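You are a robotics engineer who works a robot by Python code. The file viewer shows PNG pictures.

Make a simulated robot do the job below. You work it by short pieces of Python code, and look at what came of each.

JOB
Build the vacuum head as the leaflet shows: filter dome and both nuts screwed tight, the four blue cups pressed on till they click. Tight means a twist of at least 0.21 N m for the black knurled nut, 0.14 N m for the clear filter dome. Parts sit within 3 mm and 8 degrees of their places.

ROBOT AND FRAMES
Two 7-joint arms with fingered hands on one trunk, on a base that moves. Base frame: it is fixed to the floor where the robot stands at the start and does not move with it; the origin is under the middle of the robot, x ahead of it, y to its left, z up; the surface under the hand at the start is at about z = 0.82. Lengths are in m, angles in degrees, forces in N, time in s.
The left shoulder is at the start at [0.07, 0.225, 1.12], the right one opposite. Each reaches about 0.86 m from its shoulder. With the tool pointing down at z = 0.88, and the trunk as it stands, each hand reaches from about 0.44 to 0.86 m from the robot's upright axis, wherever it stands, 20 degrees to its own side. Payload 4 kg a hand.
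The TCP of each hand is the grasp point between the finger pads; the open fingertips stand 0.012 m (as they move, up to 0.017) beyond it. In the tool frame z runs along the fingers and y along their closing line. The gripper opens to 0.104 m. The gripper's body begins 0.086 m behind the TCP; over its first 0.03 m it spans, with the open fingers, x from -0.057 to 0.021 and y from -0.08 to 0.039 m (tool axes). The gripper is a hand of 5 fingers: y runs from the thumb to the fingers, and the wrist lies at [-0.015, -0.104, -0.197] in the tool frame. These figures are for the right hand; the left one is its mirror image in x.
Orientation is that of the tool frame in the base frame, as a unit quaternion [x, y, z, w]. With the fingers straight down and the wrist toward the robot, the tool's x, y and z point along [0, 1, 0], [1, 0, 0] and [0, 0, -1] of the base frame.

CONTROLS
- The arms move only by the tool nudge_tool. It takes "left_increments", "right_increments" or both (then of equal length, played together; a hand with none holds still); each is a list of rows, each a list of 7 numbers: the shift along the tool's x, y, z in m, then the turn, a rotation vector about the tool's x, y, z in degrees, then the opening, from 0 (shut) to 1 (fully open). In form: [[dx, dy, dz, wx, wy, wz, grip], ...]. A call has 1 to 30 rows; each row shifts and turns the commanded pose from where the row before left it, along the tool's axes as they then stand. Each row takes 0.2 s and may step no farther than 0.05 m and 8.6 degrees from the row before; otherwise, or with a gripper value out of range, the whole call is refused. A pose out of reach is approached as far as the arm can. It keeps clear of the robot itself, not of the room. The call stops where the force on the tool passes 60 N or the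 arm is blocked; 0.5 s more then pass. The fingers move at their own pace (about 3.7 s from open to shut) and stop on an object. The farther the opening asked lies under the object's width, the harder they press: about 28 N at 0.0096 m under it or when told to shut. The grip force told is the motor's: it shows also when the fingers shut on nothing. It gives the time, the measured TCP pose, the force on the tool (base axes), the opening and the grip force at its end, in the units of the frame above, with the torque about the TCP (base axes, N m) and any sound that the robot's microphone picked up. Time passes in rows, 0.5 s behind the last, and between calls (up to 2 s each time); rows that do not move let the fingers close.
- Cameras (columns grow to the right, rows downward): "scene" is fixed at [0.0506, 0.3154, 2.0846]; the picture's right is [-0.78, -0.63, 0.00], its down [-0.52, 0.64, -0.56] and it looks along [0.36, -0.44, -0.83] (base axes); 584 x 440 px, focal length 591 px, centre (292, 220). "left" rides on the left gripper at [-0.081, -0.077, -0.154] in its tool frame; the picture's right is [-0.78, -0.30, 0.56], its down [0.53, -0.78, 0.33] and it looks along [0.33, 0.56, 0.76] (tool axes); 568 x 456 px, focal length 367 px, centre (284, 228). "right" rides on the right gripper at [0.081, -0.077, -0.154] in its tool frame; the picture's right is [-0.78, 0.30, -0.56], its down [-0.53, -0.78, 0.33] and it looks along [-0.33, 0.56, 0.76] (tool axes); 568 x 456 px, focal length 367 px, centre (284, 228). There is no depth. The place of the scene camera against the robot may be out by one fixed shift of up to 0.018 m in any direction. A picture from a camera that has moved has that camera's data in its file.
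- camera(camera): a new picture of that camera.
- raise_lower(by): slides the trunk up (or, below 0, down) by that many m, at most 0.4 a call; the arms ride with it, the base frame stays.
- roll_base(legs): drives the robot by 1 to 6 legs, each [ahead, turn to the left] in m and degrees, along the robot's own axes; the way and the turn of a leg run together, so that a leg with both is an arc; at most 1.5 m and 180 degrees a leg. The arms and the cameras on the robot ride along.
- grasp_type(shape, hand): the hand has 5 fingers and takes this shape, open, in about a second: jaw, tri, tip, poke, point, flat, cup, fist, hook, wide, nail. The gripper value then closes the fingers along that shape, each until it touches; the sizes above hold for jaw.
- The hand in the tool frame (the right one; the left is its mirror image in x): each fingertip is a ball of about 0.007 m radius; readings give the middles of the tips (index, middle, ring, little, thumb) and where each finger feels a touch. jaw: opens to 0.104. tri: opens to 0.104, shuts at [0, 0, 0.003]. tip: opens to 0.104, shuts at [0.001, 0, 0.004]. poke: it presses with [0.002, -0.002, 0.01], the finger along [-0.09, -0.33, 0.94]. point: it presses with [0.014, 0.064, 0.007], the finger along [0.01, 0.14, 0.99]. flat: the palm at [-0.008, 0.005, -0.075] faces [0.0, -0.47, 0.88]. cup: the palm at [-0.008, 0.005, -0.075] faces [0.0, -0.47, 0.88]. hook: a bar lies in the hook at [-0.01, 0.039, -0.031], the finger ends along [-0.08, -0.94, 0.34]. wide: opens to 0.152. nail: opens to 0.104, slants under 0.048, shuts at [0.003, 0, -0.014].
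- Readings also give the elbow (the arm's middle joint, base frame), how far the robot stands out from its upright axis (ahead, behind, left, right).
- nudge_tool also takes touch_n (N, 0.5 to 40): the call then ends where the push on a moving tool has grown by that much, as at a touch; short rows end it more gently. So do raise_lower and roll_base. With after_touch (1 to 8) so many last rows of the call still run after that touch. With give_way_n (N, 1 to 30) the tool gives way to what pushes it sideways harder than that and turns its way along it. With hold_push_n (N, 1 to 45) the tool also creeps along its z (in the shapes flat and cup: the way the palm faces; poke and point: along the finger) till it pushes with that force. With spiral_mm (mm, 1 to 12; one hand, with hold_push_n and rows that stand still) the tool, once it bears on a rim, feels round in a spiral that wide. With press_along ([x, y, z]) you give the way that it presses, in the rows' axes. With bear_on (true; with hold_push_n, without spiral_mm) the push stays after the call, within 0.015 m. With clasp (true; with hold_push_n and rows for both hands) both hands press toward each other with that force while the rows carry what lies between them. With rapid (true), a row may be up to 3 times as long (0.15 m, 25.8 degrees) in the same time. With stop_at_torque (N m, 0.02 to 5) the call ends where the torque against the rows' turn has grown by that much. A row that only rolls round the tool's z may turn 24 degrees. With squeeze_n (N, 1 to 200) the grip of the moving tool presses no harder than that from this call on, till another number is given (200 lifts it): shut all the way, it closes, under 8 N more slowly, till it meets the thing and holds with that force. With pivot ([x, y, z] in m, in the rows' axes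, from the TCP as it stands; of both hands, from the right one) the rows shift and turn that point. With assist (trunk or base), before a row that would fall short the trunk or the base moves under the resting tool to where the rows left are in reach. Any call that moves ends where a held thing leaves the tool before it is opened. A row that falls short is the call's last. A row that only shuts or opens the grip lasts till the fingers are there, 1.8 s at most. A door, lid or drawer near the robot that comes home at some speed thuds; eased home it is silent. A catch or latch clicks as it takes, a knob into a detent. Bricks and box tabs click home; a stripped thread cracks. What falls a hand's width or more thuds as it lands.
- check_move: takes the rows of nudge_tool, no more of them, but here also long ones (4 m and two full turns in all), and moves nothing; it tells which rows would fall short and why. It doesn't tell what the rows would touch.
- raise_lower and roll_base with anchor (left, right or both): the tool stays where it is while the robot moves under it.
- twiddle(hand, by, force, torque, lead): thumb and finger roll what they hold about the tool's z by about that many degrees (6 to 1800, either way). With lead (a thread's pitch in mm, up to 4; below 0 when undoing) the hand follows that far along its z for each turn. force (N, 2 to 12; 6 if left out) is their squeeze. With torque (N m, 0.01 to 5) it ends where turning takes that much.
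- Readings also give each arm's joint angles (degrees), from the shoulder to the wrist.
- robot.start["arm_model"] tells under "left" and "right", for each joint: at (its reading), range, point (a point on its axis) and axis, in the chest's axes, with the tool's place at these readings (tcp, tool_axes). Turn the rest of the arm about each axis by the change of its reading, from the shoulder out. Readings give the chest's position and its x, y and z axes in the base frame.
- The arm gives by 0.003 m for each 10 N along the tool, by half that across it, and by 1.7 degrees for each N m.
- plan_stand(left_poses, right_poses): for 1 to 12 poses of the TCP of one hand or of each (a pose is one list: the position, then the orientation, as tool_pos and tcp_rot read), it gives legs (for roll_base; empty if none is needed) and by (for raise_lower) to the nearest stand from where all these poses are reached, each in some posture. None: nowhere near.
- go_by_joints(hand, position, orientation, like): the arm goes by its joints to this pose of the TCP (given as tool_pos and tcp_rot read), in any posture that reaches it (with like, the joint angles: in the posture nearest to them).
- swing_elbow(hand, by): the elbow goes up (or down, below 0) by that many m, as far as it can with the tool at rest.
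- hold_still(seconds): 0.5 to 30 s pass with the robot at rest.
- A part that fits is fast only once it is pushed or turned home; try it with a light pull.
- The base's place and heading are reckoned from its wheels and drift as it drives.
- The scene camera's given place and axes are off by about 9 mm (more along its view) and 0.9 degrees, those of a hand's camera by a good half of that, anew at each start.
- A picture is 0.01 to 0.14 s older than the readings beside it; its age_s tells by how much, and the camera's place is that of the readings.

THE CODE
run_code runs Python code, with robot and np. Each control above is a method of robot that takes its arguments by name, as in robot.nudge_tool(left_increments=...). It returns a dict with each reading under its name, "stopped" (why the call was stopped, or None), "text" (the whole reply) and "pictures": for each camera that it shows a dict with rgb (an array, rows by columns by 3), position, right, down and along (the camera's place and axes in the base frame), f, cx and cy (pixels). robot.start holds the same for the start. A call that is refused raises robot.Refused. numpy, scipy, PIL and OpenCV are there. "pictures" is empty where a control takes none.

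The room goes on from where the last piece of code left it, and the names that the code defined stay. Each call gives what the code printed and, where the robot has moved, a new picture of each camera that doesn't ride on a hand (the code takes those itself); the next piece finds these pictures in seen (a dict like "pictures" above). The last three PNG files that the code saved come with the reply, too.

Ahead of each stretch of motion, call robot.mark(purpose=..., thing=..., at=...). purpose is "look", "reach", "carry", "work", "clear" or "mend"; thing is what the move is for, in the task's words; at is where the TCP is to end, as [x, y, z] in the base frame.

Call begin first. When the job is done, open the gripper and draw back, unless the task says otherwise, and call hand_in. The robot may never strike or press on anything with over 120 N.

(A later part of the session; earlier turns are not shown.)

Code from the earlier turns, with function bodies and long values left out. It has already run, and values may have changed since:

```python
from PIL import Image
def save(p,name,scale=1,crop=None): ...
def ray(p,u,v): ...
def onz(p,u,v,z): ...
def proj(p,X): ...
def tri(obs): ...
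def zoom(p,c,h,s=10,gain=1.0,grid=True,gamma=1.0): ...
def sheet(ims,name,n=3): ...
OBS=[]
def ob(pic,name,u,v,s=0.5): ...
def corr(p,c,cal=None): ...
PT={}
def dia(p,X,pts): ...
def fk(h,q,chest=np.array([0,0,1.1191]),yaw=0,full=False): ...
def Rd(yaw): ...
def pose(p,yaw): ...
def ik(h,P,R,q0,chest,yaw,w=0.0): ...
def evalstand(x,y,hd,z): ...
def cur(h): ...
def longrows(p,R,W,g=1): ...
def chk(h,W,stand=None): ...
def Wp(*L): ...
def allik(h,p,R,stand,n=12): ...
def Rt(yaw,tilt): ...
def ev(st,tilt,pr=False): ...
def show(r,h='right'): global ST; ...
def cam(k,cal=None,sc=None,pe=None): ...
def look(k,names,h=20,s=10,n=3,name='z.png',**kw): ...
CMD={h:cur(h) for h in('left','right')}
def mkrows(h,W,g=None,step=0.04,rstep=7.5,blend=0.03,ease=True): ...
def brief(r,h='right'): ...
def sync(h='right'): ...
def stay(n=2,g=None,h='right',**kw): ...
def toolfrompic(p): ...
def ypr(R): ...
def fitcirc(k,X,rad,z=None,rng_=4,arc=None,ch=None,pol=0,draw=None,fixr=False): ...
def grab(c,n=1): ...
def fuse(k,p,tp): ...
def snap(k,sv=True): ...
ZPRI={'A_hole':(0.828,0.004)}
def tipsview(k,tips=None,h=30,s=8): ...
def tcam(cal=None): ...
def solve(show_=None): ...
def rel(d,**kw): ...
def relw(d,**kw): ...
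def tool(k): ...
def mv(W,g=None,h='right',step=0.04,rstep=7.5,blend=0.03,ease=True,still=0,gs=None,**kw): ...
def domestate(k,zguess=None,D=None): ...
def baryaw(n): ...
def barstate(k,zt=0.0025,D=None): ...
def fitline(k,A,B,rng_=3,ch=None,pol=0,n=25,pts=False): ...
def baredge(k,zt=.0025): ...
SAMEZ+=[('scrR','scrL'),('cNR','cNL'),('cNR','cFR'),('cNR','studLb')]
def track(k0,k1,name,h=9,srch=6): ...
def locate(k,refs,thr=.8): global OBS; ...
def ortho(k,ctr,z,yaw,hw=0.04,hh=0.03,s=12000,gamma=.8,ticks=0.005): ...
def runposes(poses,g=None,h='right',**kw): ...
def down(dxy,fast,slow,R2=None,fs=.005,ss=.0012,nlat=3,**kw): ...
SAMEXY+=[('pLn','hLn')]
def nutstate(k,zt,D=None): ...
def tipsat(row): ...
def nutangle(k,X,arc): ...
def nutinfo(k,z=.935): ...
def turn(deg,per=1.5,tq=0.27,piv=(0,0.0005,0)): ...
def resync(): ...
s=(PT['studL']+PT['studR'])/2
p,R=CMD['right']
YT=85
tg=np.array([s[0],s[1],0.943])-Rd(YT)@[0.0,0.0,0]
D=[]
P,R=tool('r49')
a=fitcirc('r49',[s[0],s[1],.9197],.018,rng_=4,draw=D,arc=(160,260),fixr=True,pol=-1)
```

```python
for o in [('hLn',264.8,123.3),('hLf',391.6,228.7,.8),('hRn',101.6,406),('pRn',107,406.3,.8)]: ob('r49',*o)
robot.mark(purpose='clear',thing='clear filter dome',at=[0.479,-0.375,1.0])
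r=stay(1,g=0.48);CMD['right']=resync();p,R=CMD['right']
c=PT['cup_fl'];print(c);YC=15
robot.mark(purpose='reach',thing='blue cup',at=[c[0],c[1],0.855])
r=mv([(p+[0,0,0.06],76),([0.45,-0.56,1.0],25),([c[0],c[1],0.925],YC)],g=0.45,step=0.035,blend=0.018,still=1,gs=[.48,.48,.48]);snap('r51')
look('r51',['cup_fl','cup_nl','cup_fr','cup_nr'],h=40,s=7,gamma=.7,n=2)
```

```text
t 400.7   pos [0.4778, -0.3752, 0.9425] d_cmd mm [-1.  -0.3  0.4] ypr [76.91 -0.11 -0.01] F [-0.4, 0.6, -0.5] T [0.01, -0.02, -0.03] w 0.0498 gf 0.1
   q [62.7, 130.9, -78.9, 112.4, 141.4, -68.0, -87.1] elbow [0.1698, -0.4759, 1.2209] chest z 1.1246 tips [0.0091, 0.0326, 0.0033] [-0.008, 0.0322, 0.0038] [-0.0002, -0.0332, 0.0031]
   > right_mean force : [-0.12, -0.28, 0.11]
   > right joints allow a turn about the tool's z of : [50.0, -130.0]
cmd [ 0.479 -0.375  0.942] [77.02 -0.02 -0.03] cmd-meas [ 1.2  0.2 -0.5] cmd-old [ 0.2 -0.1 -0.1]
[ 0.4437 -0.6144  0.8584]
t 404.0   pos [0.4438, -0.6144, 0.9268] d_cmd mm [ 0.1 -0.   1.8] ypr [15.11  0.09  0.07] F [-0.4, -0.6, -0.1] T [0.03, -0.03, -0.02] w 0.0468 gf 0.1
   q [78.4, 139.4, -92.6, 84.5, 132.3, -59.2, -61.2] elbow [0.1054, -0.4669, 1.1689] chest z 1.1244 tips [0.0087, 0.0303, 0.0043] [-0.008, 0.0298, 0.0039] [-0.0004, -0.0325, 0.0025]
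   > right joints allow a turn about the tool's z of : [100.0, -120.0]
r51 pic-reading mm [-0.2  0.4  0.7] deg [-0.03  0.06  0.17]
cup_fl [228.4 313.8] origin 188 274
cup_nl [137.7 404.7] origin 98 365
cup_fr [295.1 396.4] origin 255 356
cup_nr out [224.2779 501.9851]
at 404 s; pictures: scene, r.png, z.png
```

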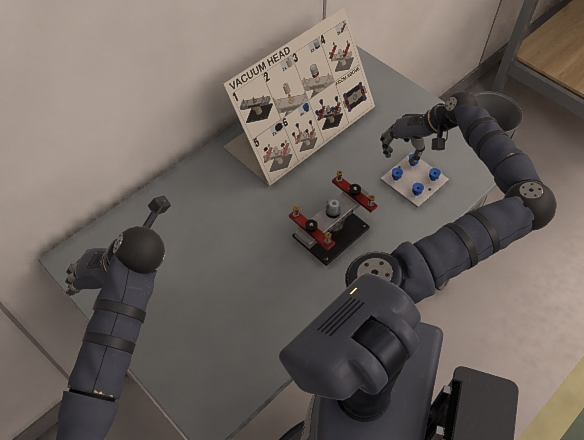

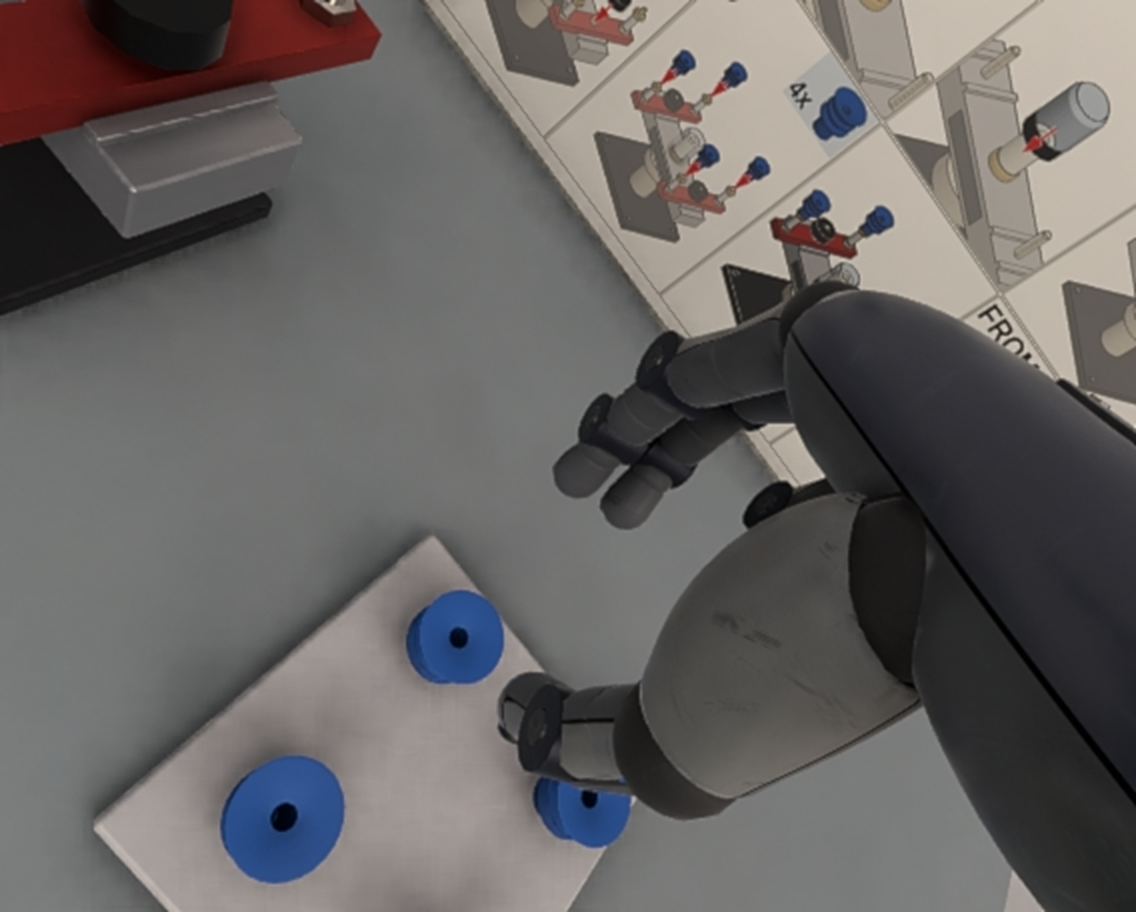

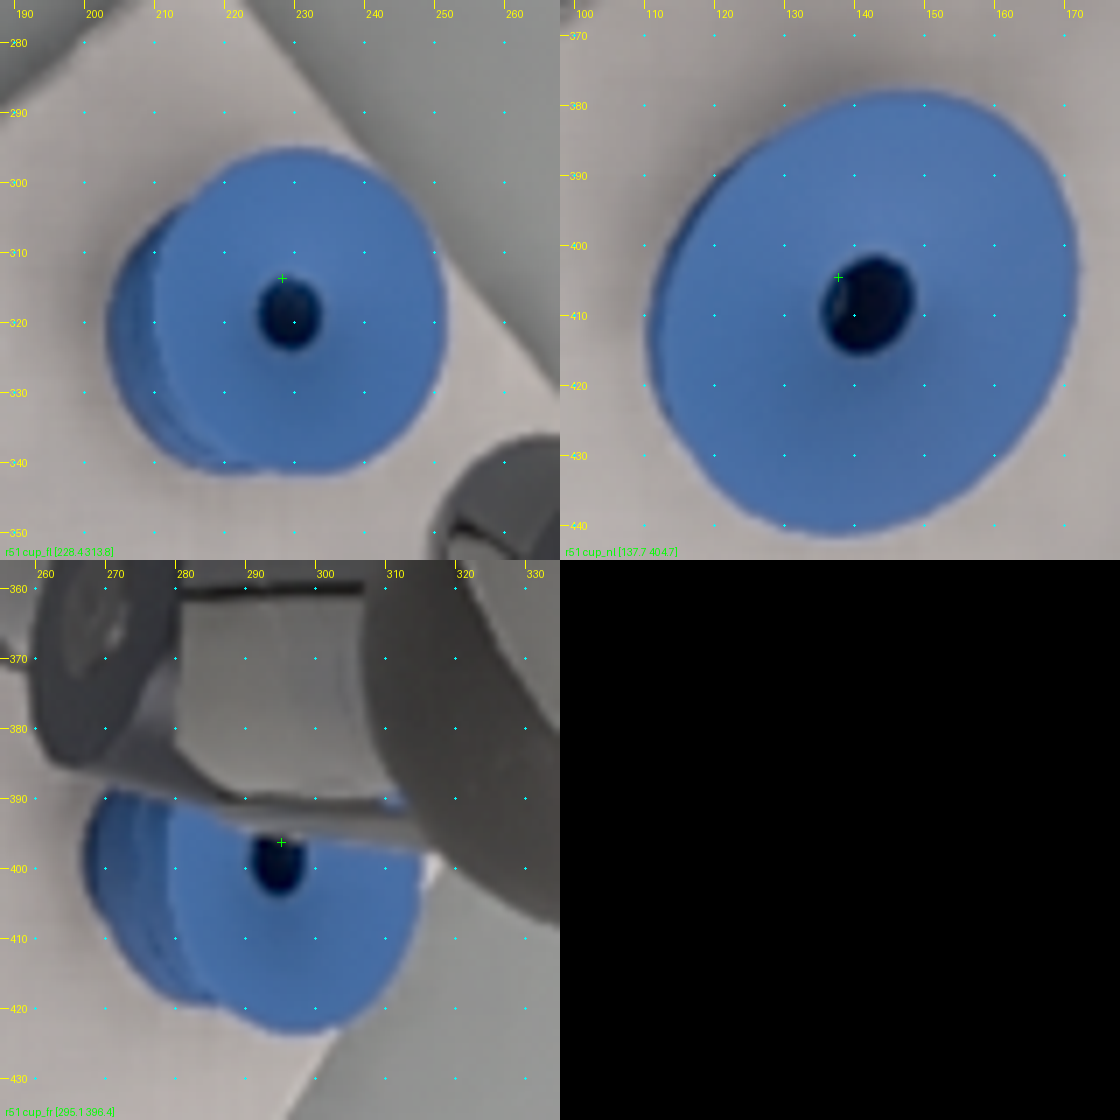

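```python
for o in [('cup_fl',229.4,318.7),('cup_nl',142,408.6),('cup_fr',294.7,398.7)]: ob('r51',*o)
SAMEXY+=[('pRn','hRn')];SAMEZ+=[('hLn','hLf'),('hLn','hRn'),('pLn','pRn')]
# the bars may have shifted when the nuts were tightened: keep only later sightings of the posts
OBS[:]=[o if not(o[1] in('hLn','pLn','hRn') and (o[0] in('r30','r33','r34','r35') or (o[1]=='hRn' and o[0]=='r43'))) else (*o[:4],1.5) for o in OBS]
solve(['cup_fl','cup_nl','cup_fr','cup_nr','hLn','hLf','hRn','pLn','studL','studR'])
D=[]
for n in('cup_fl','cup_nl'):
    for dz in(0,.002,.004): print(n,dz,fitcirc('r51',PT[n]+[0,0,dz],.0145,rng_=3,arc=(-110,100),ch=[1,0,0])[1:3],PT[n])
    print(fitcirc('r51',PT[n],.003,rng_=2,ch=[0,0,1])[1:3])
c51=cam('r51')
sheet([zoom(c51,(418,55),24,12,gamma=.7,grid=False).rotate(50,resample=Image.BICUBIC),zoom(c51,(425,112),24,12,gamma=.7,grid=False).rotate(50,resample=Image.BICUBIC),zoom(grab('scene',6),(416,180),24,12,gamma=.6,grid=False)],'z.png')
```

```text
right [-3.4982  4.9103  6.1726] [0.1568 0.1225 0.0205] [0.3198 0.3409 0.4737] cost 40.78451040549464 182 {0: array([-0.0003,  0.0008, -0.009 ])}
cup_fl [ 0.4447 -0.6186  0.8521] [1.4 1.3 3.1]
cup_nl [ 0.3753 -0.6103  0.8521] [0.7 1.1 3.1]
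cup_fr [ 0.4361 -0.688   0.8521] [1.4 2.1 3.1]
cup_nr [ 0.3672 -0.68    0.8521] [1.2 2.4 3.1]
hLn [ 0.4364 -0.2956  0.9501] [0.3 0.4 0.5]
hLf [ 0.5393 -0.3076  0.9501] [0.9 0.9 0.5]
hRn [ 0.4189 -0.444   0.95  ] [0.4 0.4 0.5]
pLn [ 0.4364 -0.2956  0.9578] [0.3 0.4 1. ]
studL [ 0.4889 -0.3009  0.937 ] [0.3 0.3 0.6]
studR [ 0.4706 -0.4497  0.937 ] [0.3 0.3 0.6]
cup_fl 0 (array([ 0.4461, -0.6197,  0.8521]), np.float64(0.01504482832861838)) [ 0.4447 -0.6186  0.8521]
cup_fl 0.002 (array([ 0.4452, -0.6191,  0.8541]), np.float64(0.014920708422691257)) [ 0.4447 -0.6186  0.8521]
cup_fl 0.004 (array([ 0.4443, -0.6185,  0.8561]), np.float64(0.014786369358451958)) [ 0.4447 -0.6186  0.8521]
(array([ 0.4446, -0.6187,  0.8521]), np.float64(0.0032678744252174746))
cup_nl 0 (array([ 0.3757, -0.6111,  0.8521]), np.float64(0.015182437675390436)) [ 0.3753 -0.6103  0.8521]
cup_nl 0.002 (array([ 0.3755, -0.6106,  0.8541]), np.float64(0.015054751108538341)) [ 0.3753 -0.6103  0.8521]
cup_nl 0.004 (array([ 0.3752, -0.6101,  0.8561]), np.float64(0.014913426867683788)) [ 0.3753 -0.6103  0.8521]
(array([ 0.3754, -0.6103,  0.8521]), np.float64(0.003358488354023381))
at 404 s; pictures: z.png
```

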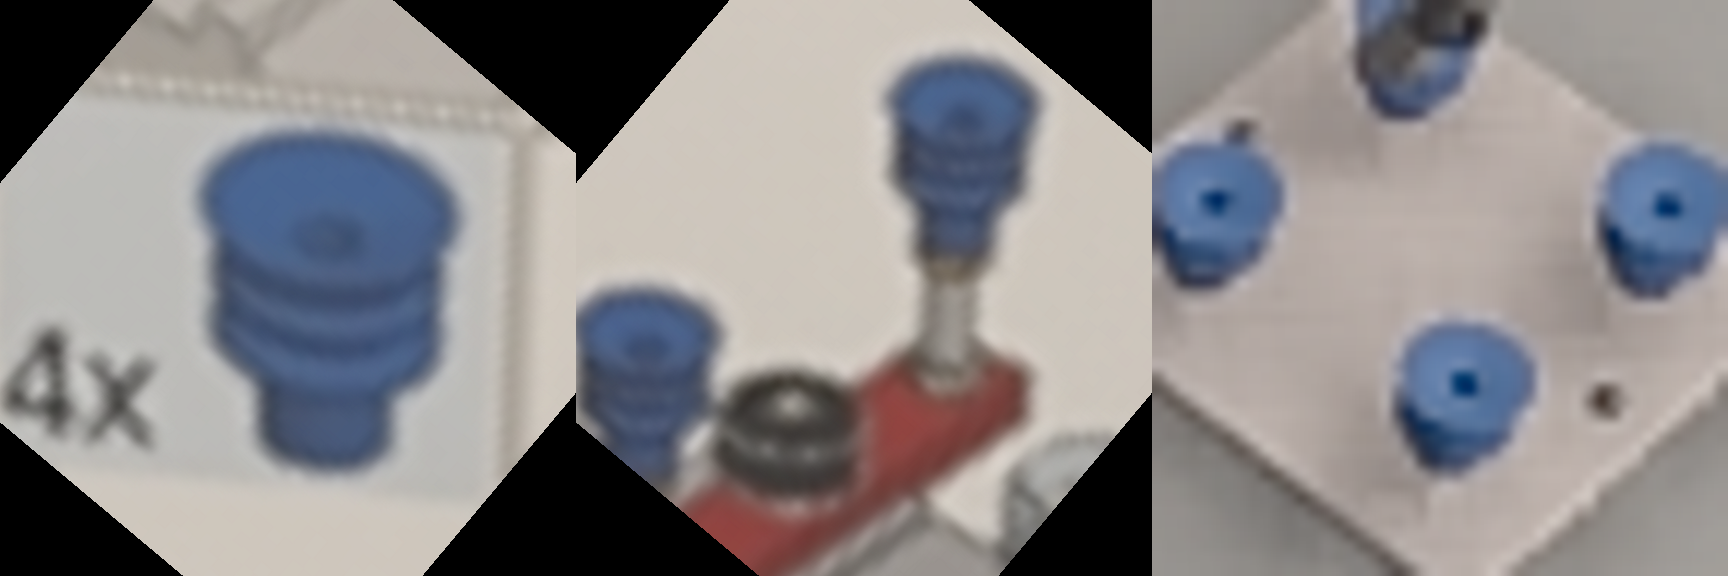

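```python
c=PT['cup_fl']
r=mv([(np.array([c[0],c[1],0.851]),YC)],step=0.014,still=1);snap('r52')
D=[];a=fitcirc('r52',PT['cup_fl'],.0033,rng_=5,ch=[0,0,1],draw=D);print(a);ob('r52','cup_fl',*a[0],.3)
a=fitcirc('r52',PT['cup_nl'],.0033,rng_=6,ch=[0,0,1],draw=D);print(a);ob('r52','cup_nl',*a[0],.3)
solve(['cup_fl','cup_nl','cup_fr','cup_nr'])
P,R=tool('r52');print('hole in tool',R.T@(PT['cup_fl']-P),P-CMD['right'][0])
for dz in(.002,.003,.004): print(dz,fitcirc('r52',PT['cup_fl']+[0,0,dz],.015,rng_=3,arc=(-110,100),ch=[1,0,0])[1:3])
sheet(D+look('r52',['cup_fl'],h=50,s=6,gamma=.6,name=None),'z.png')
```

```text
t 405.9   pos [0.4454, -0.6191, 0.853] d_cmd mm [ 0.7 -0.5  2. ] ypr [15.11  0.16 -0.02] F [0.0, -0.8, 0.1] T [-0.02, -0.02, -0.03] w 0.0468 gf 0.0
   q [85.6, 136.5, -104.0, 81.3, 131.1, -53.7, -66.4] elbow [0.1138, -0.4752, 1.1349] chest z 1.1241 tips [0.0087, 0.0303, 0.0043] [-0.008, 0.0298, 0.0039] [-0.0004, -0.0325, 0.0025]
   > right joints allow a turn about the tool's z of : [240.0, -120.0]
r52 pic-reading mm [-0.2 -0.7  1. ] deg [-0.05  0.12 -0.02]
(array([285.5297, 291.5351]), array([ 0.4441, -0.6181,  0.8521]), np.float64(0.0033529988633874616), np.float64(0.04810414652987979))
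(array([179.7194, 410.0634]), array([ 0.3751, -0.6098,  0.8521]), np.float64(0.0033906983407363854), np.float64(0.033120932481459434))
right [-3.4899  4.9188  6.1827] [0.1576 0.1214 0.024 ] [0.3193 0.3393 0.4734] cost 41.05869874363192 184 {0: array([-0.0003,  0.0008, -0.009 ])}
cup_fl [ 0.445  -0.6188  0.851 ] [1.3 0.9 2.2]
cup_nl [ 0.3754 -0.6104  0.851 ] [0.5 0.8 2.2]
cup_fr [ 0.4365 -0.6885  0.851 ] [1.1 1.6 2.2]
cup_nr [ 0.3674 -0.6807  0.851 ] [1.1 2.  2.2]
hole in tool [ 0.0009 -0.0001  0.0027] [ 0.0007 -0.001   0.0027]
0.002 (array([ 0.446 , -0.6194,  0.853 ]), np.float64(0.015039790131889896))
0.003 (array([ 0.4453, -0.619 ,  0.854 ]), np.float64(0.014937592947626583))
0.004 (array([ 0.4447, -0.6186,  0.855 ]), np.float64(0.014834429567844198))
cup_fl [285.6 291.5] origin 236 242
at 406 s; pictures: scene, r.png, z.png
```

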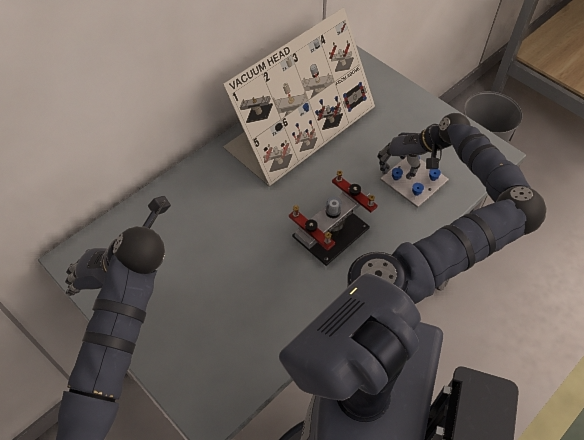

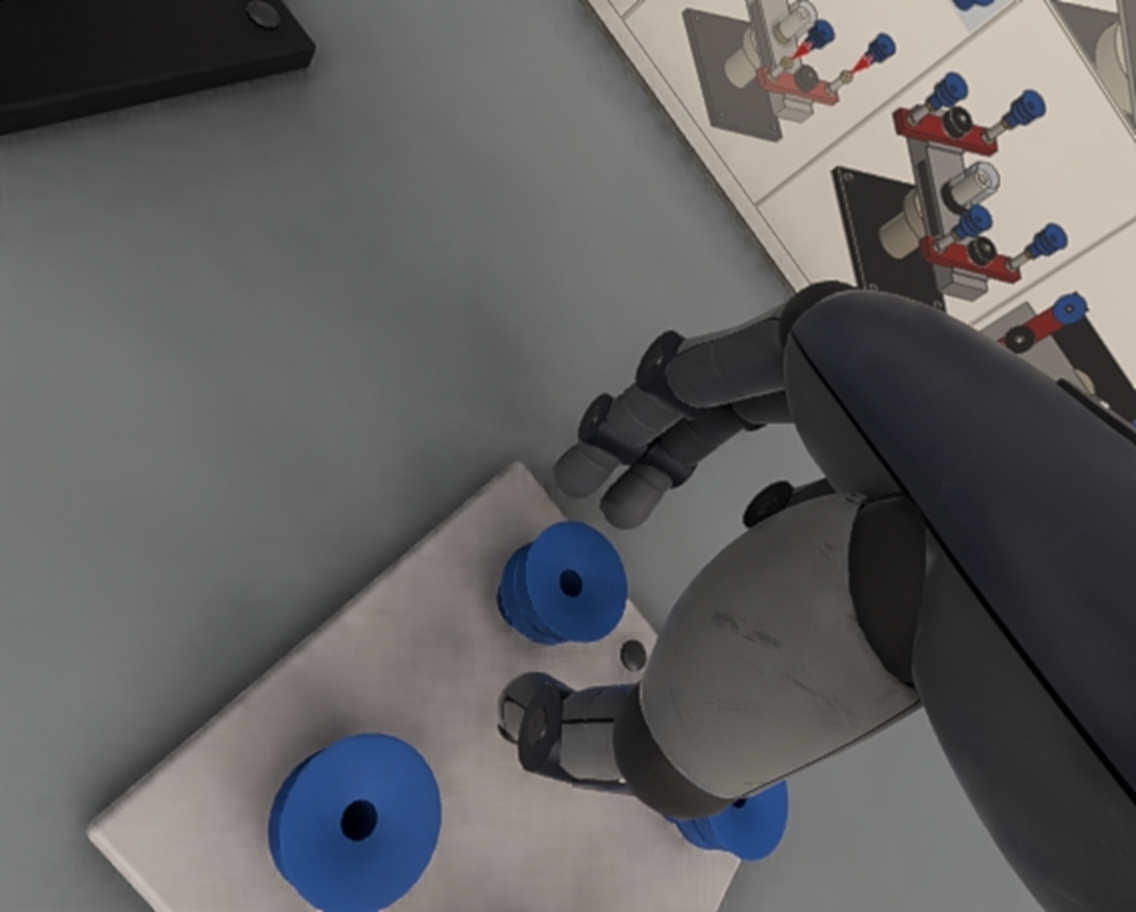

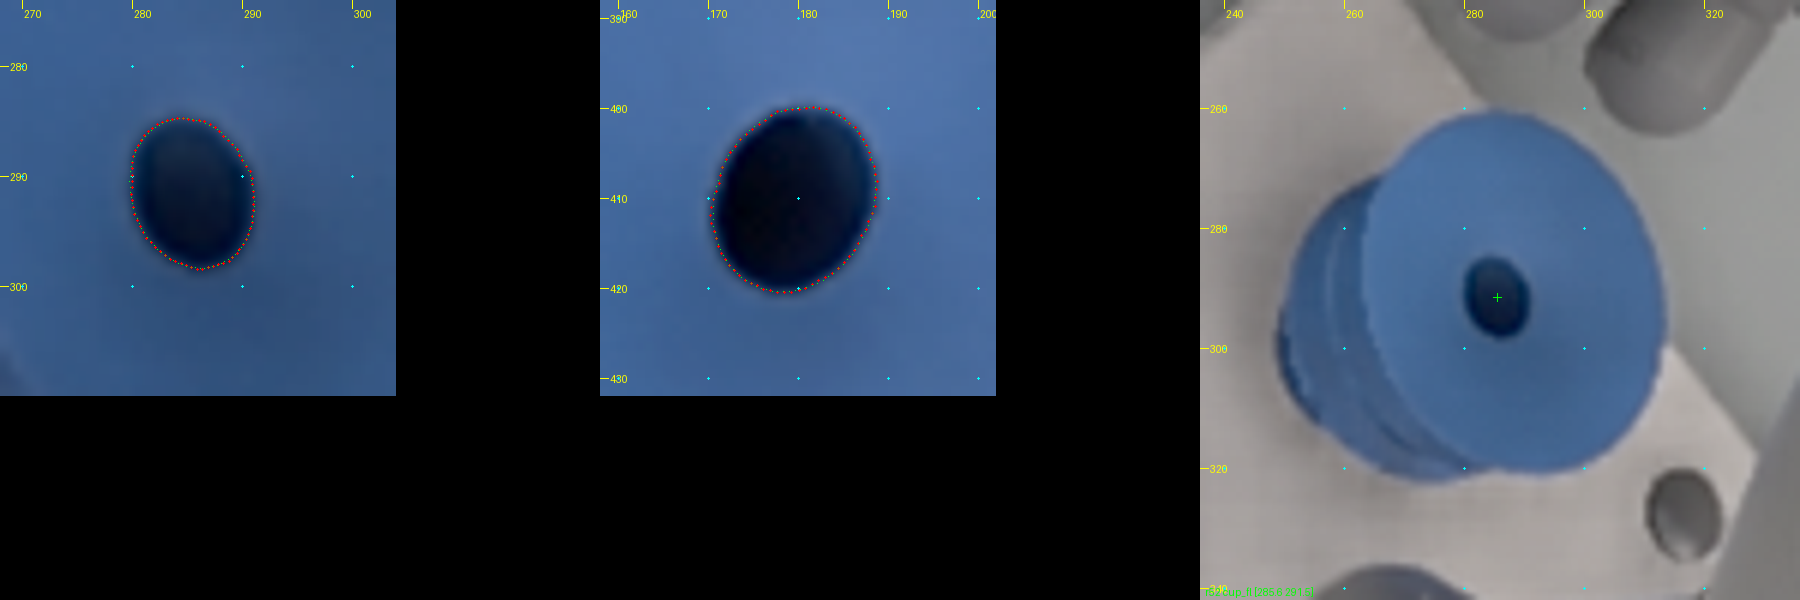

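```python
ZPRI['cup_fl']=(0.8502,0.001);solve(['cup_fl','cup_nl','cup_fr','cup_nr'])
X=PT['cup_fl'];c=cam('r52')
for nm,rad,uv in(('neck',.008,(248.8,299)),('fold2',.0135,(250.5,294)),('fold1',.0135,(257,290))):
    for z in np.arange(.818,.852,.0005):
        tt=np.linspace(0,6.283,200);u=proj(c,np.c_[X[0]+rad*np.cos(tt),X[1]+rad*np.sin(tt),z+0*tt])[:,0].min()
        if u>uv[0]: print(nm,z);break
r=rel([0.0004,0.0002,0.0062],step=0.003,ease=False)
r=stay(2,g=0,squeeze_n=10);snap('r53',False)
def cupstate(k,zl,D=None):
    P,R=tool(k);y=ypr(R)[0]
    h=fitcirc(k,P+R@[0,0,zl+.0035],.0033,rng_=5,ch=[0,0,1],draw=D)
    a=fitcirc(k,h[1]+[0,0,.0035],.015,rng_=3,arc=(y-125,y+80),ch=[-1,0,1],pol=-1,draw=D)
    print('cup hole px',h[0].round(2),'tool',R.T@(h[1]-P),'lip px',a[0].round(2),R.T@(a[1]-P),'r',round(a[2],5));return h[1]
D=[];cupstate('r52',tool('r52')[0][2]-.8538);ZL=tool('r53')[0][2]-.8538;print(ZL);cupstate('r53',ZL,D)
sheet(D+look('r53',['cup_fl'],h=50,s=6,gamma=.6,name=None),'z.png')
```

```text
right [-3.5022  4.9353  6.2147] [0.1585 0.1221 0.0245] [0.3168 0.3353 0.4621] cost 41.108330127399405 184 {0: array([-0.0003,  0.0008, -0.009 ])}
cup_fl [ 0.4454 -0.619   0.8503] [0.7 0.6 0.9]
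cup_nl [ 0.3755 -0.6106  0.8503] [0.5 0.6 1. ]
cup_fr [ 0.4368 -0.6889  0.8503] [0.7 0.9 1. ]
cup_nr [ 0.3676 -0.6811  0.8503] [1.1 1.5 0.9]
neck 0.8274999999999989
fold2 0.8389999999999976
fold1 0.8454999999999969
t 406.8   pos [0.4462, -0.6173, 0.8459] d_cmd mm [1.4 0.9 1.1] ypr [15.11  0.16 -0.02] F [-0.6, -0.6, -0.1] T [0.01, 0.02, 0.01] w 0.0468 gf 0.1
   q [86.4, 136.4, -105.1, 81.3, 130.8, -53.0, -66.7] elbow [0.1173, -0.4759, 1.1283] chest z 1.1241 tips [0.0087, 0.0303, 0.0043] [-0.008, 0.0298, 0.0039] [-0.0004, -0.0325, 0.0025]
   > right joints allow a turn about the tool's z of : [240.0, -120.0]
t 408.9   pos [0.446, -0.6174, 0.846] d_cmd mm [1.2 0.8 1.2] ypr [15.11  0.16 -0.02] F [0.0, -0.3, 0.2] T [0.01, -0.03, -0.03] w 0.0204 gf 10.1
   q [86.4, 136.4, -105.0, 81.3, 130.8, -53.0, -66.7] elbow [0.1173, -0.4759, 1.1283] chest z 1.1241 tips [0.0089, 0.0152, 0.0035] [-0.0088, 0.0148, 0.004] [0.0001, -0.0215, 0.0027]
   > right_mean force : [-0.08, -0.01, 0.05]
   > right_touch : [[0.0064, 0.0109, 0.0027], [-0.0051, 0.0112, 0.0029], None, None, [-0.0003, -0.0151, 0.0018]]
   > right joints allow a turn about the tool's z of : [240.0, -120.0]
r53 pic-reading mm [-0.7 -0.1  0.8] deg [-0.09  0.08  0.08]
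cup hole px [285.53 291.54] tool [0.0006 0.0002 0.0033] lip px [289.43 290.12] [ 0.0006  0.0001 -0.0002] r 0.01491
-0.0074235402528256555
cup hole px [295.57 290.95] tool [-0.0007 -0.0005 -0.0039] lip px [299.56 289.35] [-0.0005 -0.0006 -0.0074] r 0.01505
cup_fl [296.8 292. ] origin 247 242
at 409 s; pictures: scene, z.png
```

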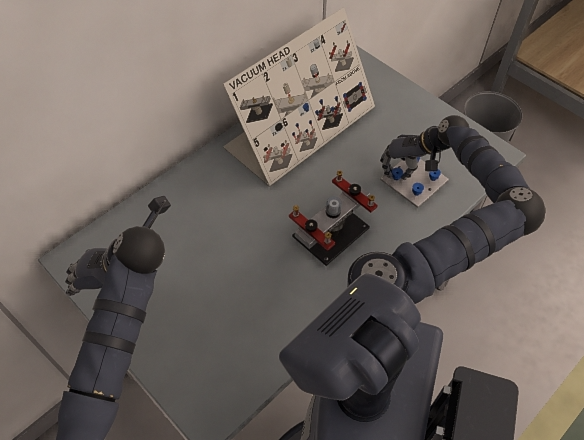

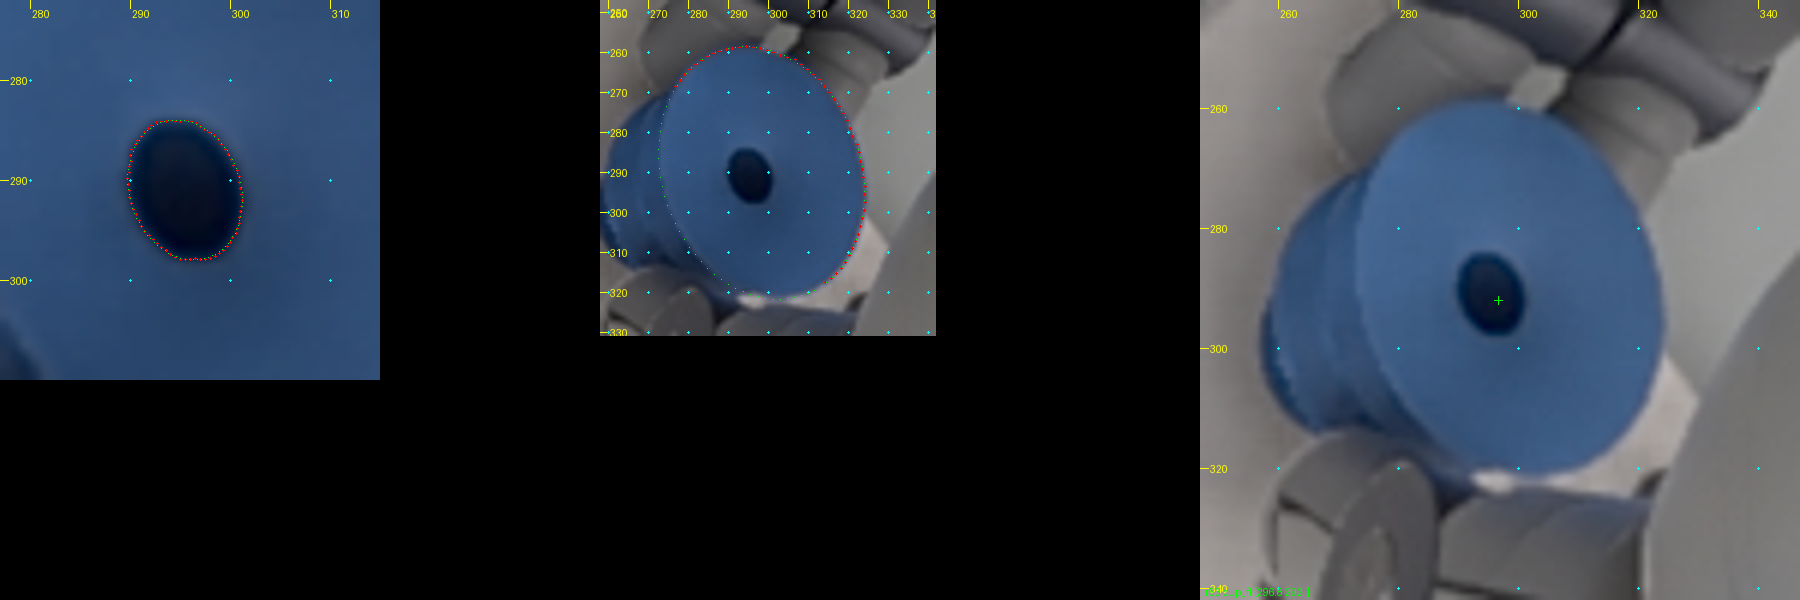

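```python
h=PT['hLf'];p,R=CMD['right'];YP=55
robot.mark(purpose='carry',thing='blue cup',at=[h[0],h[1],0.969])
r=relw([0,0,0.016],step=0.004,ease=False,touch_n=8)
if not r['stopped']:
    tg=np.array([h[0],h[1],1.0])-Rd(YP)@[-0.0005,-0.0005,0]
    r=mv([(p+[0,0,0.12],YC+5),([0.46,-0.52,1.02],30),(tg+[-0.003,-0.01,0.02],YP),(tg,YP)],step=0.035,blend=0.018,still=1);snap('r54')
    D=[];hh=cupstate('r54',ZL,D);print('offset',(PT['hLf']-hh)*1000)
    look('r54',['hLf','hLn','studL','scrL','cNL'],h=25,s=8,gamma=.7)
```

```text
t 410.2   pos [0.4443, -0.6178, 0.8611] d_cmd mm [-0.5  0.4  0.3] ypr [15.11  0.16 -0.02] F [0.6, 0.0, 0.3] T [0.0, -0.02, 0.01] w 0.0205 gf 10.3
   q [84.8, 137.2, -102.6, 82.3, 130.9, -54.3, -65.6] elbow [0.1102, -0.4727, 1.1409] chest z 1.1241 tips [0.0089, 0.0152, 0.0035] [-0.0088, 0.0148, 0.004] [0.0001, -0.0215, 0.0027]
   > right_touch : [[0.0058, 0.0111, 0.003], [-0.0059, 0.0109, 0.0032], None, None, [-0.0007, -0.0147, 0.0017]]
   > right joints allow a turn about the tool's z of : [240.0, -120.0]
t 413.8   pos [0.5392, -0.3064, 1.0014] d_cmd mm [0.1 0.5 1.4] ypr [54.83  0.11  0.03] F [0.7, -1.0, -0.7] T [0.01, 0.0, -0.03] w 0.0194 gf 10.2
   q [66.6, 125.6, -64.3, 120.5, 128.8, -59.6, -42.7] elbow [0.193, -0.4852, 1.199] chest z 1.1225 tips [0.0089, 0.0152, 0.0035] [-0.0088, 0.0148, 0.004] [-0.0003, -0.02, 0.0026]
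   > right_touch : [[0.0066, 0.0113, 0.003], [-0.0057, 0.0118, 0.004], None, None, [-0.0013, -0.0145, 0.0026]]
   > right joints allow a turn about the tool's z of : [200.0, -90.0]
r54 pic-reading mm [-0.5 -0.4 -0.6] deg [ 0.23 -0.01 -0.02]
cup hole px [295.86 291.31] tool [-0.0009 -0.0006 -0.0039] lip px [299.87 289.6 ] [-0.0007 -0.0006 -0.0074] r 0.01497
offset [ -0.0795  -0.0311 -55.0095]
hLf [242.1 310.4] origin 217 285
hLn [ 32.3 316. ] origin 7 291
studL [148.1 315.2] origin 123 290
scrL [ 32.6 351.6] origin 8 327
cNL [ 92.7 274.1] origin 68 249
at 414 s; pictures: scene, r.png, z.png
```

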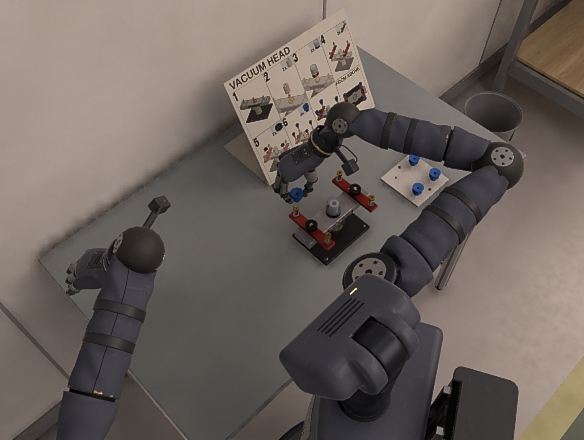

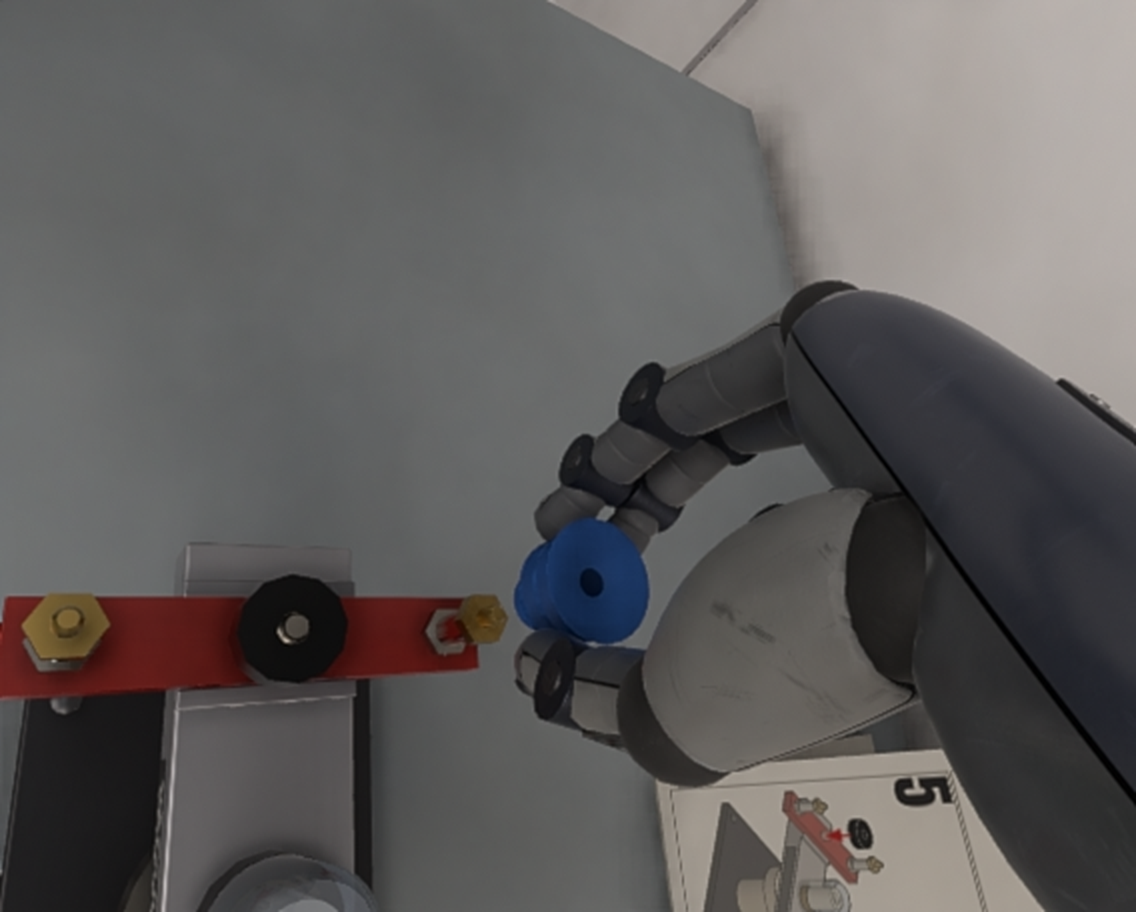

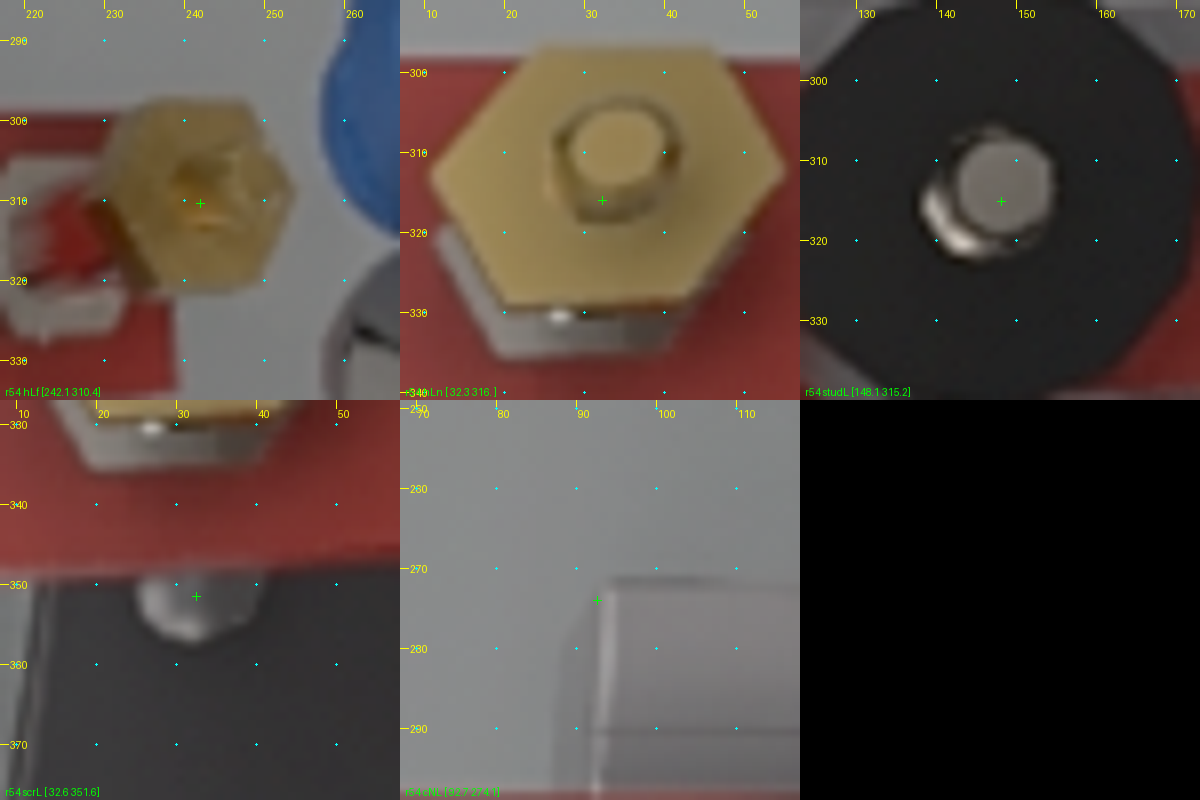

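```python
for o in [('hLf',242.5,309.2),('hLn',33.3,312.5),('pLn',34.3,309.3),('studL',148.7,313.1),('cNL',93.5,271.2)]: ob('r54',*o)
solve(['hLf','hLn','studL','pLn'])
hh=cupstate('r54',ZL);off=(PT['hLf']-hh);print('offset',off*1000)
CMD['right']=resync();lag=tool('r54')[0]-CMD['right'][0];print('lag',lag)
r=down(off[:2]+.5*lag[:2],.016,.003,fs=.004,ss=.0014,touch_n=3);snap('r55',False)
locate('r55',[('r54',['hLn','studL','cNL'])])
hh=cupstate('r55',ZL);off=(PT['hLf']-hh);print('offset',off*1000)
look('r55',['hLf'],h=50,s=8,gamma=.6)
```

```text
right [-3.4518  4.9952  6.157 ] [0.1638 0.1186 0.0275] [0.3134 0.3315 0.4569] cost 44.738767824089166 189 {0: array([-0.0002,  0.0009, -0.0091])}
hLf [ 0.5393 -0.308   0.95  ] [0.5 0.4 0.5]
hLn [ 0.4365 -0.2953  0.9499] [0.3 0.3 0.5]
studL [ 0.489  -0.3009  0.9369] [0.3 0.2 0.6]
pLn [ 0.4365 -0.2953  0.958 ] [0.3 0.3 0.9]
cup hole px [295.86 291.31] tool [-0.001  -0.0006 -0.0039] lip px [299.85 289.62] [-0.0008 -0.0006 -0.0074] r 0.01498
offset [  0.1671   0.5997 -54.7839]
cmd [ 0.5395 -0.3068  1.0009] [54.97 -0.03 -0.02] cmd-meas [ 0.3 -0.4 -0.5] cmd-old [0.4 0.1 0.9]
lag [-0.0009 -0.0008 -0.    ]
t 415.5   pos [0.539, -0.3058, 0.9826] d_cmd mm [-0.3  0.8  0.7] ypr [54.83  0.03 -0.11] F [-0.1, -0.2, 0.0] T [0.03, 0.0, 0.01] w 0.0192 gf 10.5
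   q [66.6, 125.3, -67.7, 121.6, 127.3, -56.4, -43.5] elbow [0.1926, -0.4848, 1.1982] chest z 1.1225 tips [0.0089, 0.0152, 0.0035] [-0.0088, 0.0148, 0.004] [0.0004, -0.0202, 0.0025]
   > right_touch : [[0.0061, 0.0115, 0.003], [-0.006, 0.0111, 0.0045], None, None, [0.0003, -0.0149, 0.0023]]
   > right joints allow a turn about the tool's z of : [40.0, -90.0]
r55 pic-reading mm [-0.7 -0.1  1.1] deg [ 0.02  0.01 -0.04]
hLn [-1.5   2.25] 0.93; studL [-0.25  2.25] 0.95; cNL [-0.25  1.25] 0.96; 
 r55 tool [ 0.5391 -0.3049  0.9828] [54.87  0.04 -0.08] cost 2.8 d_cmd [-0.2  1.7  0.9]
cup hole px [295.99 290.83] tool [-0.0009 -0.0004 -0.0039] lip px [299.92 289.19] [-0.0007 -0.0004 -0.0074] r 0.015
offset [ -0.3589  -2.2859 -36.7378]
hLf [257.8 308.6] origin 208 259
at 415 s; pictures: scene, z.png
```

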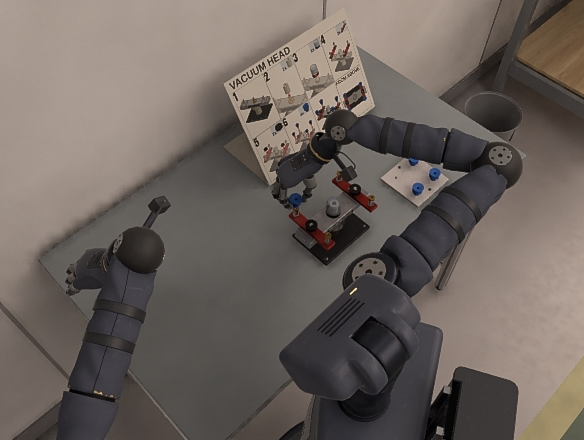

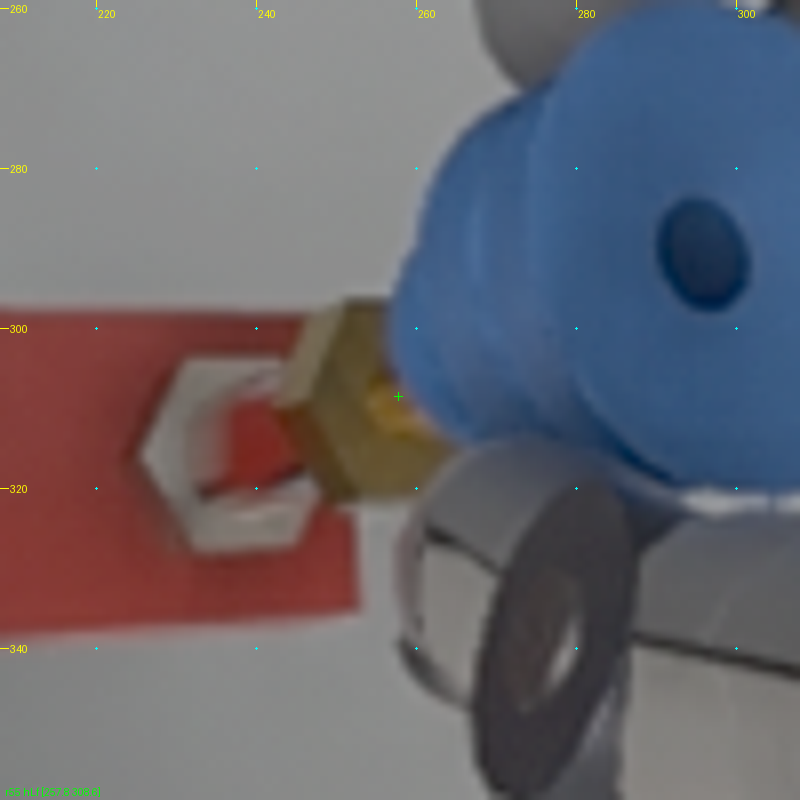

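```python
r=down([-0.0004,-0.0019],.003,.011,fs=.001,ss=.001,nlat=1,touch_n=4,squeeze_n=20);snap('r56',False)
locate('r56',[('r54',['hLn','studL','cNL'])])
hh=cupstate('r56',ZL);off=(PT['hLf']-hh);print('offset',off*1000)
look('r56',['hLf'],h=50,s=8,gamma=.6)
```

```text
t 417.7 STOP stopped in row 9 (right hand): the force on the tool changed by as much as was asked; the commanded pose now lies on the row's line, as far along as the tool got pos [0.5406, -0.3084, 0.9766] d_cmd mm [1.7 0.1 0. ] ypr [54.83  0.   -0.  ] F [0.6, 0.3, 1.6] T [0.0, 0.01, -0.02] w 0.0159 gf 20.0
   q [66.8, 125.3, -69.1, 121.2, 127.3, -55.9, -44.7] elbow [0.1891, -0.4813, 1.1972] chest z 1.1225 tips [0.0088, 0.0138, 0.0042] [-0.0093, 0.0135, 0.0038] [0.0004, -0.0202, 0.0025]
   > right_touch : [[0.0066, 0.0103, 0.0037], [-0.0069, 0.0096, 0.0037], None, None, [-0.0012, -0.015, 0.0017]]
   > right joints allow a turn about the tool's z of : [40.0, -90.0]
   > stopped in row 9 (right hand) : the force on the tool changed by as much as was asked; the commanded pose now lies on the row's line, as far along as the tool got
r56 pic-reading mm [-1.7 -1.4 -0.5] deg [ 0.21 -0.02  0.01]
hLn [ 1.   -0.25] 0.94; studL [0.75 0.5 ] 0.97; cNL [ 1.25 -0.25] 0.94; 
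 r56 tool [ 0.5394 -0.3089  0.9761] [54.88  0.06 -0.05] cost 1.8 d_cmd [ 0.6 -0.4 -0.4]
cup hole px [295.98 291.16] tool [-0.001  -0.0005 -0.0039] lip px [299.88 289.66] [-0.0008 -0.0006 -0.0074] r 0.01501
offset [ -0.6965   1.8946 -30.0822]
hLf [262.  299.2] origin 212 249
at 418 s; pictures: scene, z.png
```

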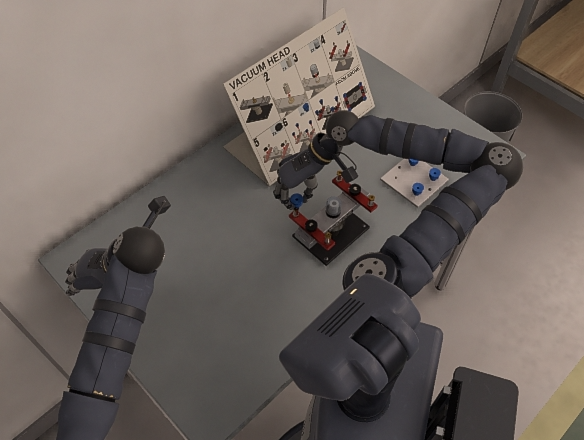

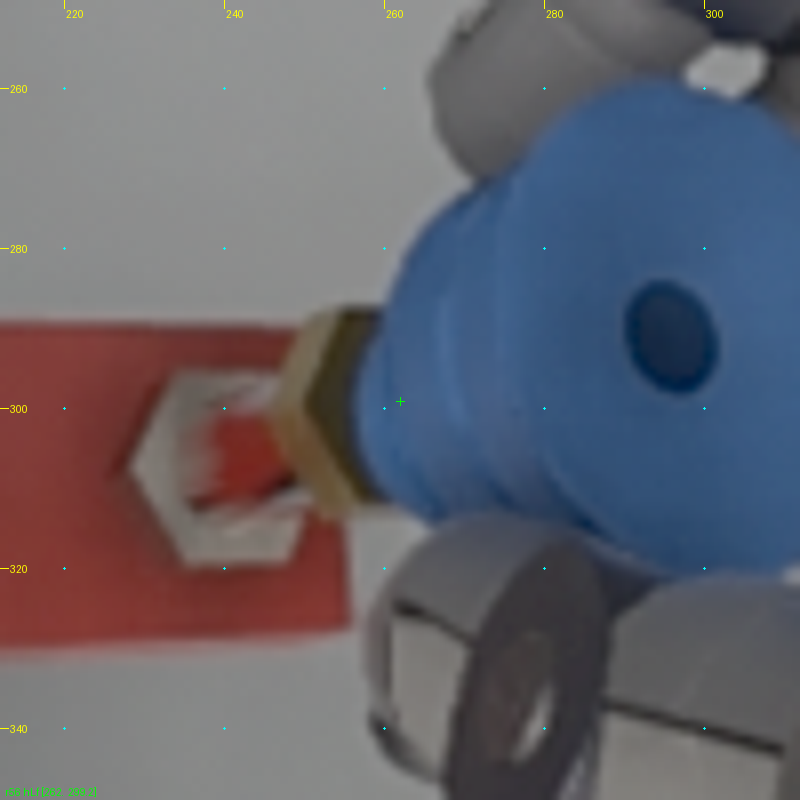

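```python
robot.mark(purpose='work',thing='blue cup',at=[h[0],h[1],0.969])
r=down([-0.0004,0.0009],.0002,.007,fs=.001,ss=.001,nlat=1,touch_n=5);snap('r57',False)
locate('r57',[('r54',['hLn','studL','cNL'])])
hh=cupstate('r57',ZL);off=(PT['hLf']-hh);print('offset',off*1000)
look('r57',['hLf'],h=50,s=8,gamma=.6)
```

```text
t 419.3 STOP stopped in row 5 (right hand): the force on the tool changed by as much as was asked; the commanded pose now lies on the row's line, as far along as the tool got pos [0.5402, -0.3079, 0.9764] d_cmd mm [ 1.3  0.6 -0.2] ypr [54.83  0.   -0.  ] F [0.9, 0.2, 1.9] T [-0.01, -0.02, 0.02] w 0.0162 gf 20.2
   q [66.9, 125.4, -69.1, 121.3, 127.2, -55.8, -44.6] elbow [0.1891, -0.4813, 1.1972] chest z 1.1225 tips [0.0088, 0.0138, 0.0042] [-0.0082, 0.0137, 0.004] [0.0015, -0.0203, 0.0034]
   > right_touch : [[0.0072, 0.0104, 0.0036], [-0.0062, 0.0098, 0.004], None, None, [0.0003, -0.0151, 0.0017]]
   > right joints allow a turn about the tool's z of : [40.0, -90.0]
   > stopped in row 5 (right hand) : the force on the tool changed by as much as was asked; the commanded pose now lies on the row's line, as far along as the tool got
r57 pic-reading mm [-1.7 -1.4 -0.4] deg [ 0.2  -0.05  0.01]
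hLn [ 1.   -0.25] 0.92; studL [0.75 0.5 ] 0.96; cNL [ 1.25 -0.5 ] 0.83; 
 r57 tool [ 0.5391 -0.3085  0.9759] [54.88  0.05 -0.06] cost 2.2 d_cmd [ 0.2  0.  -0.6]
cup hole px [295.08 291.14] tool [-0.0005 -0.0008 -0.0039] lip px [299.06 289.61] [-0.0004 -0.0009 -0.0074] r 0.01503
offset [  0.2215   1.3472 -29.8945]
hLf [263.  299.9] origin 213 250
at 419 s; pictures: scene, z.png
```

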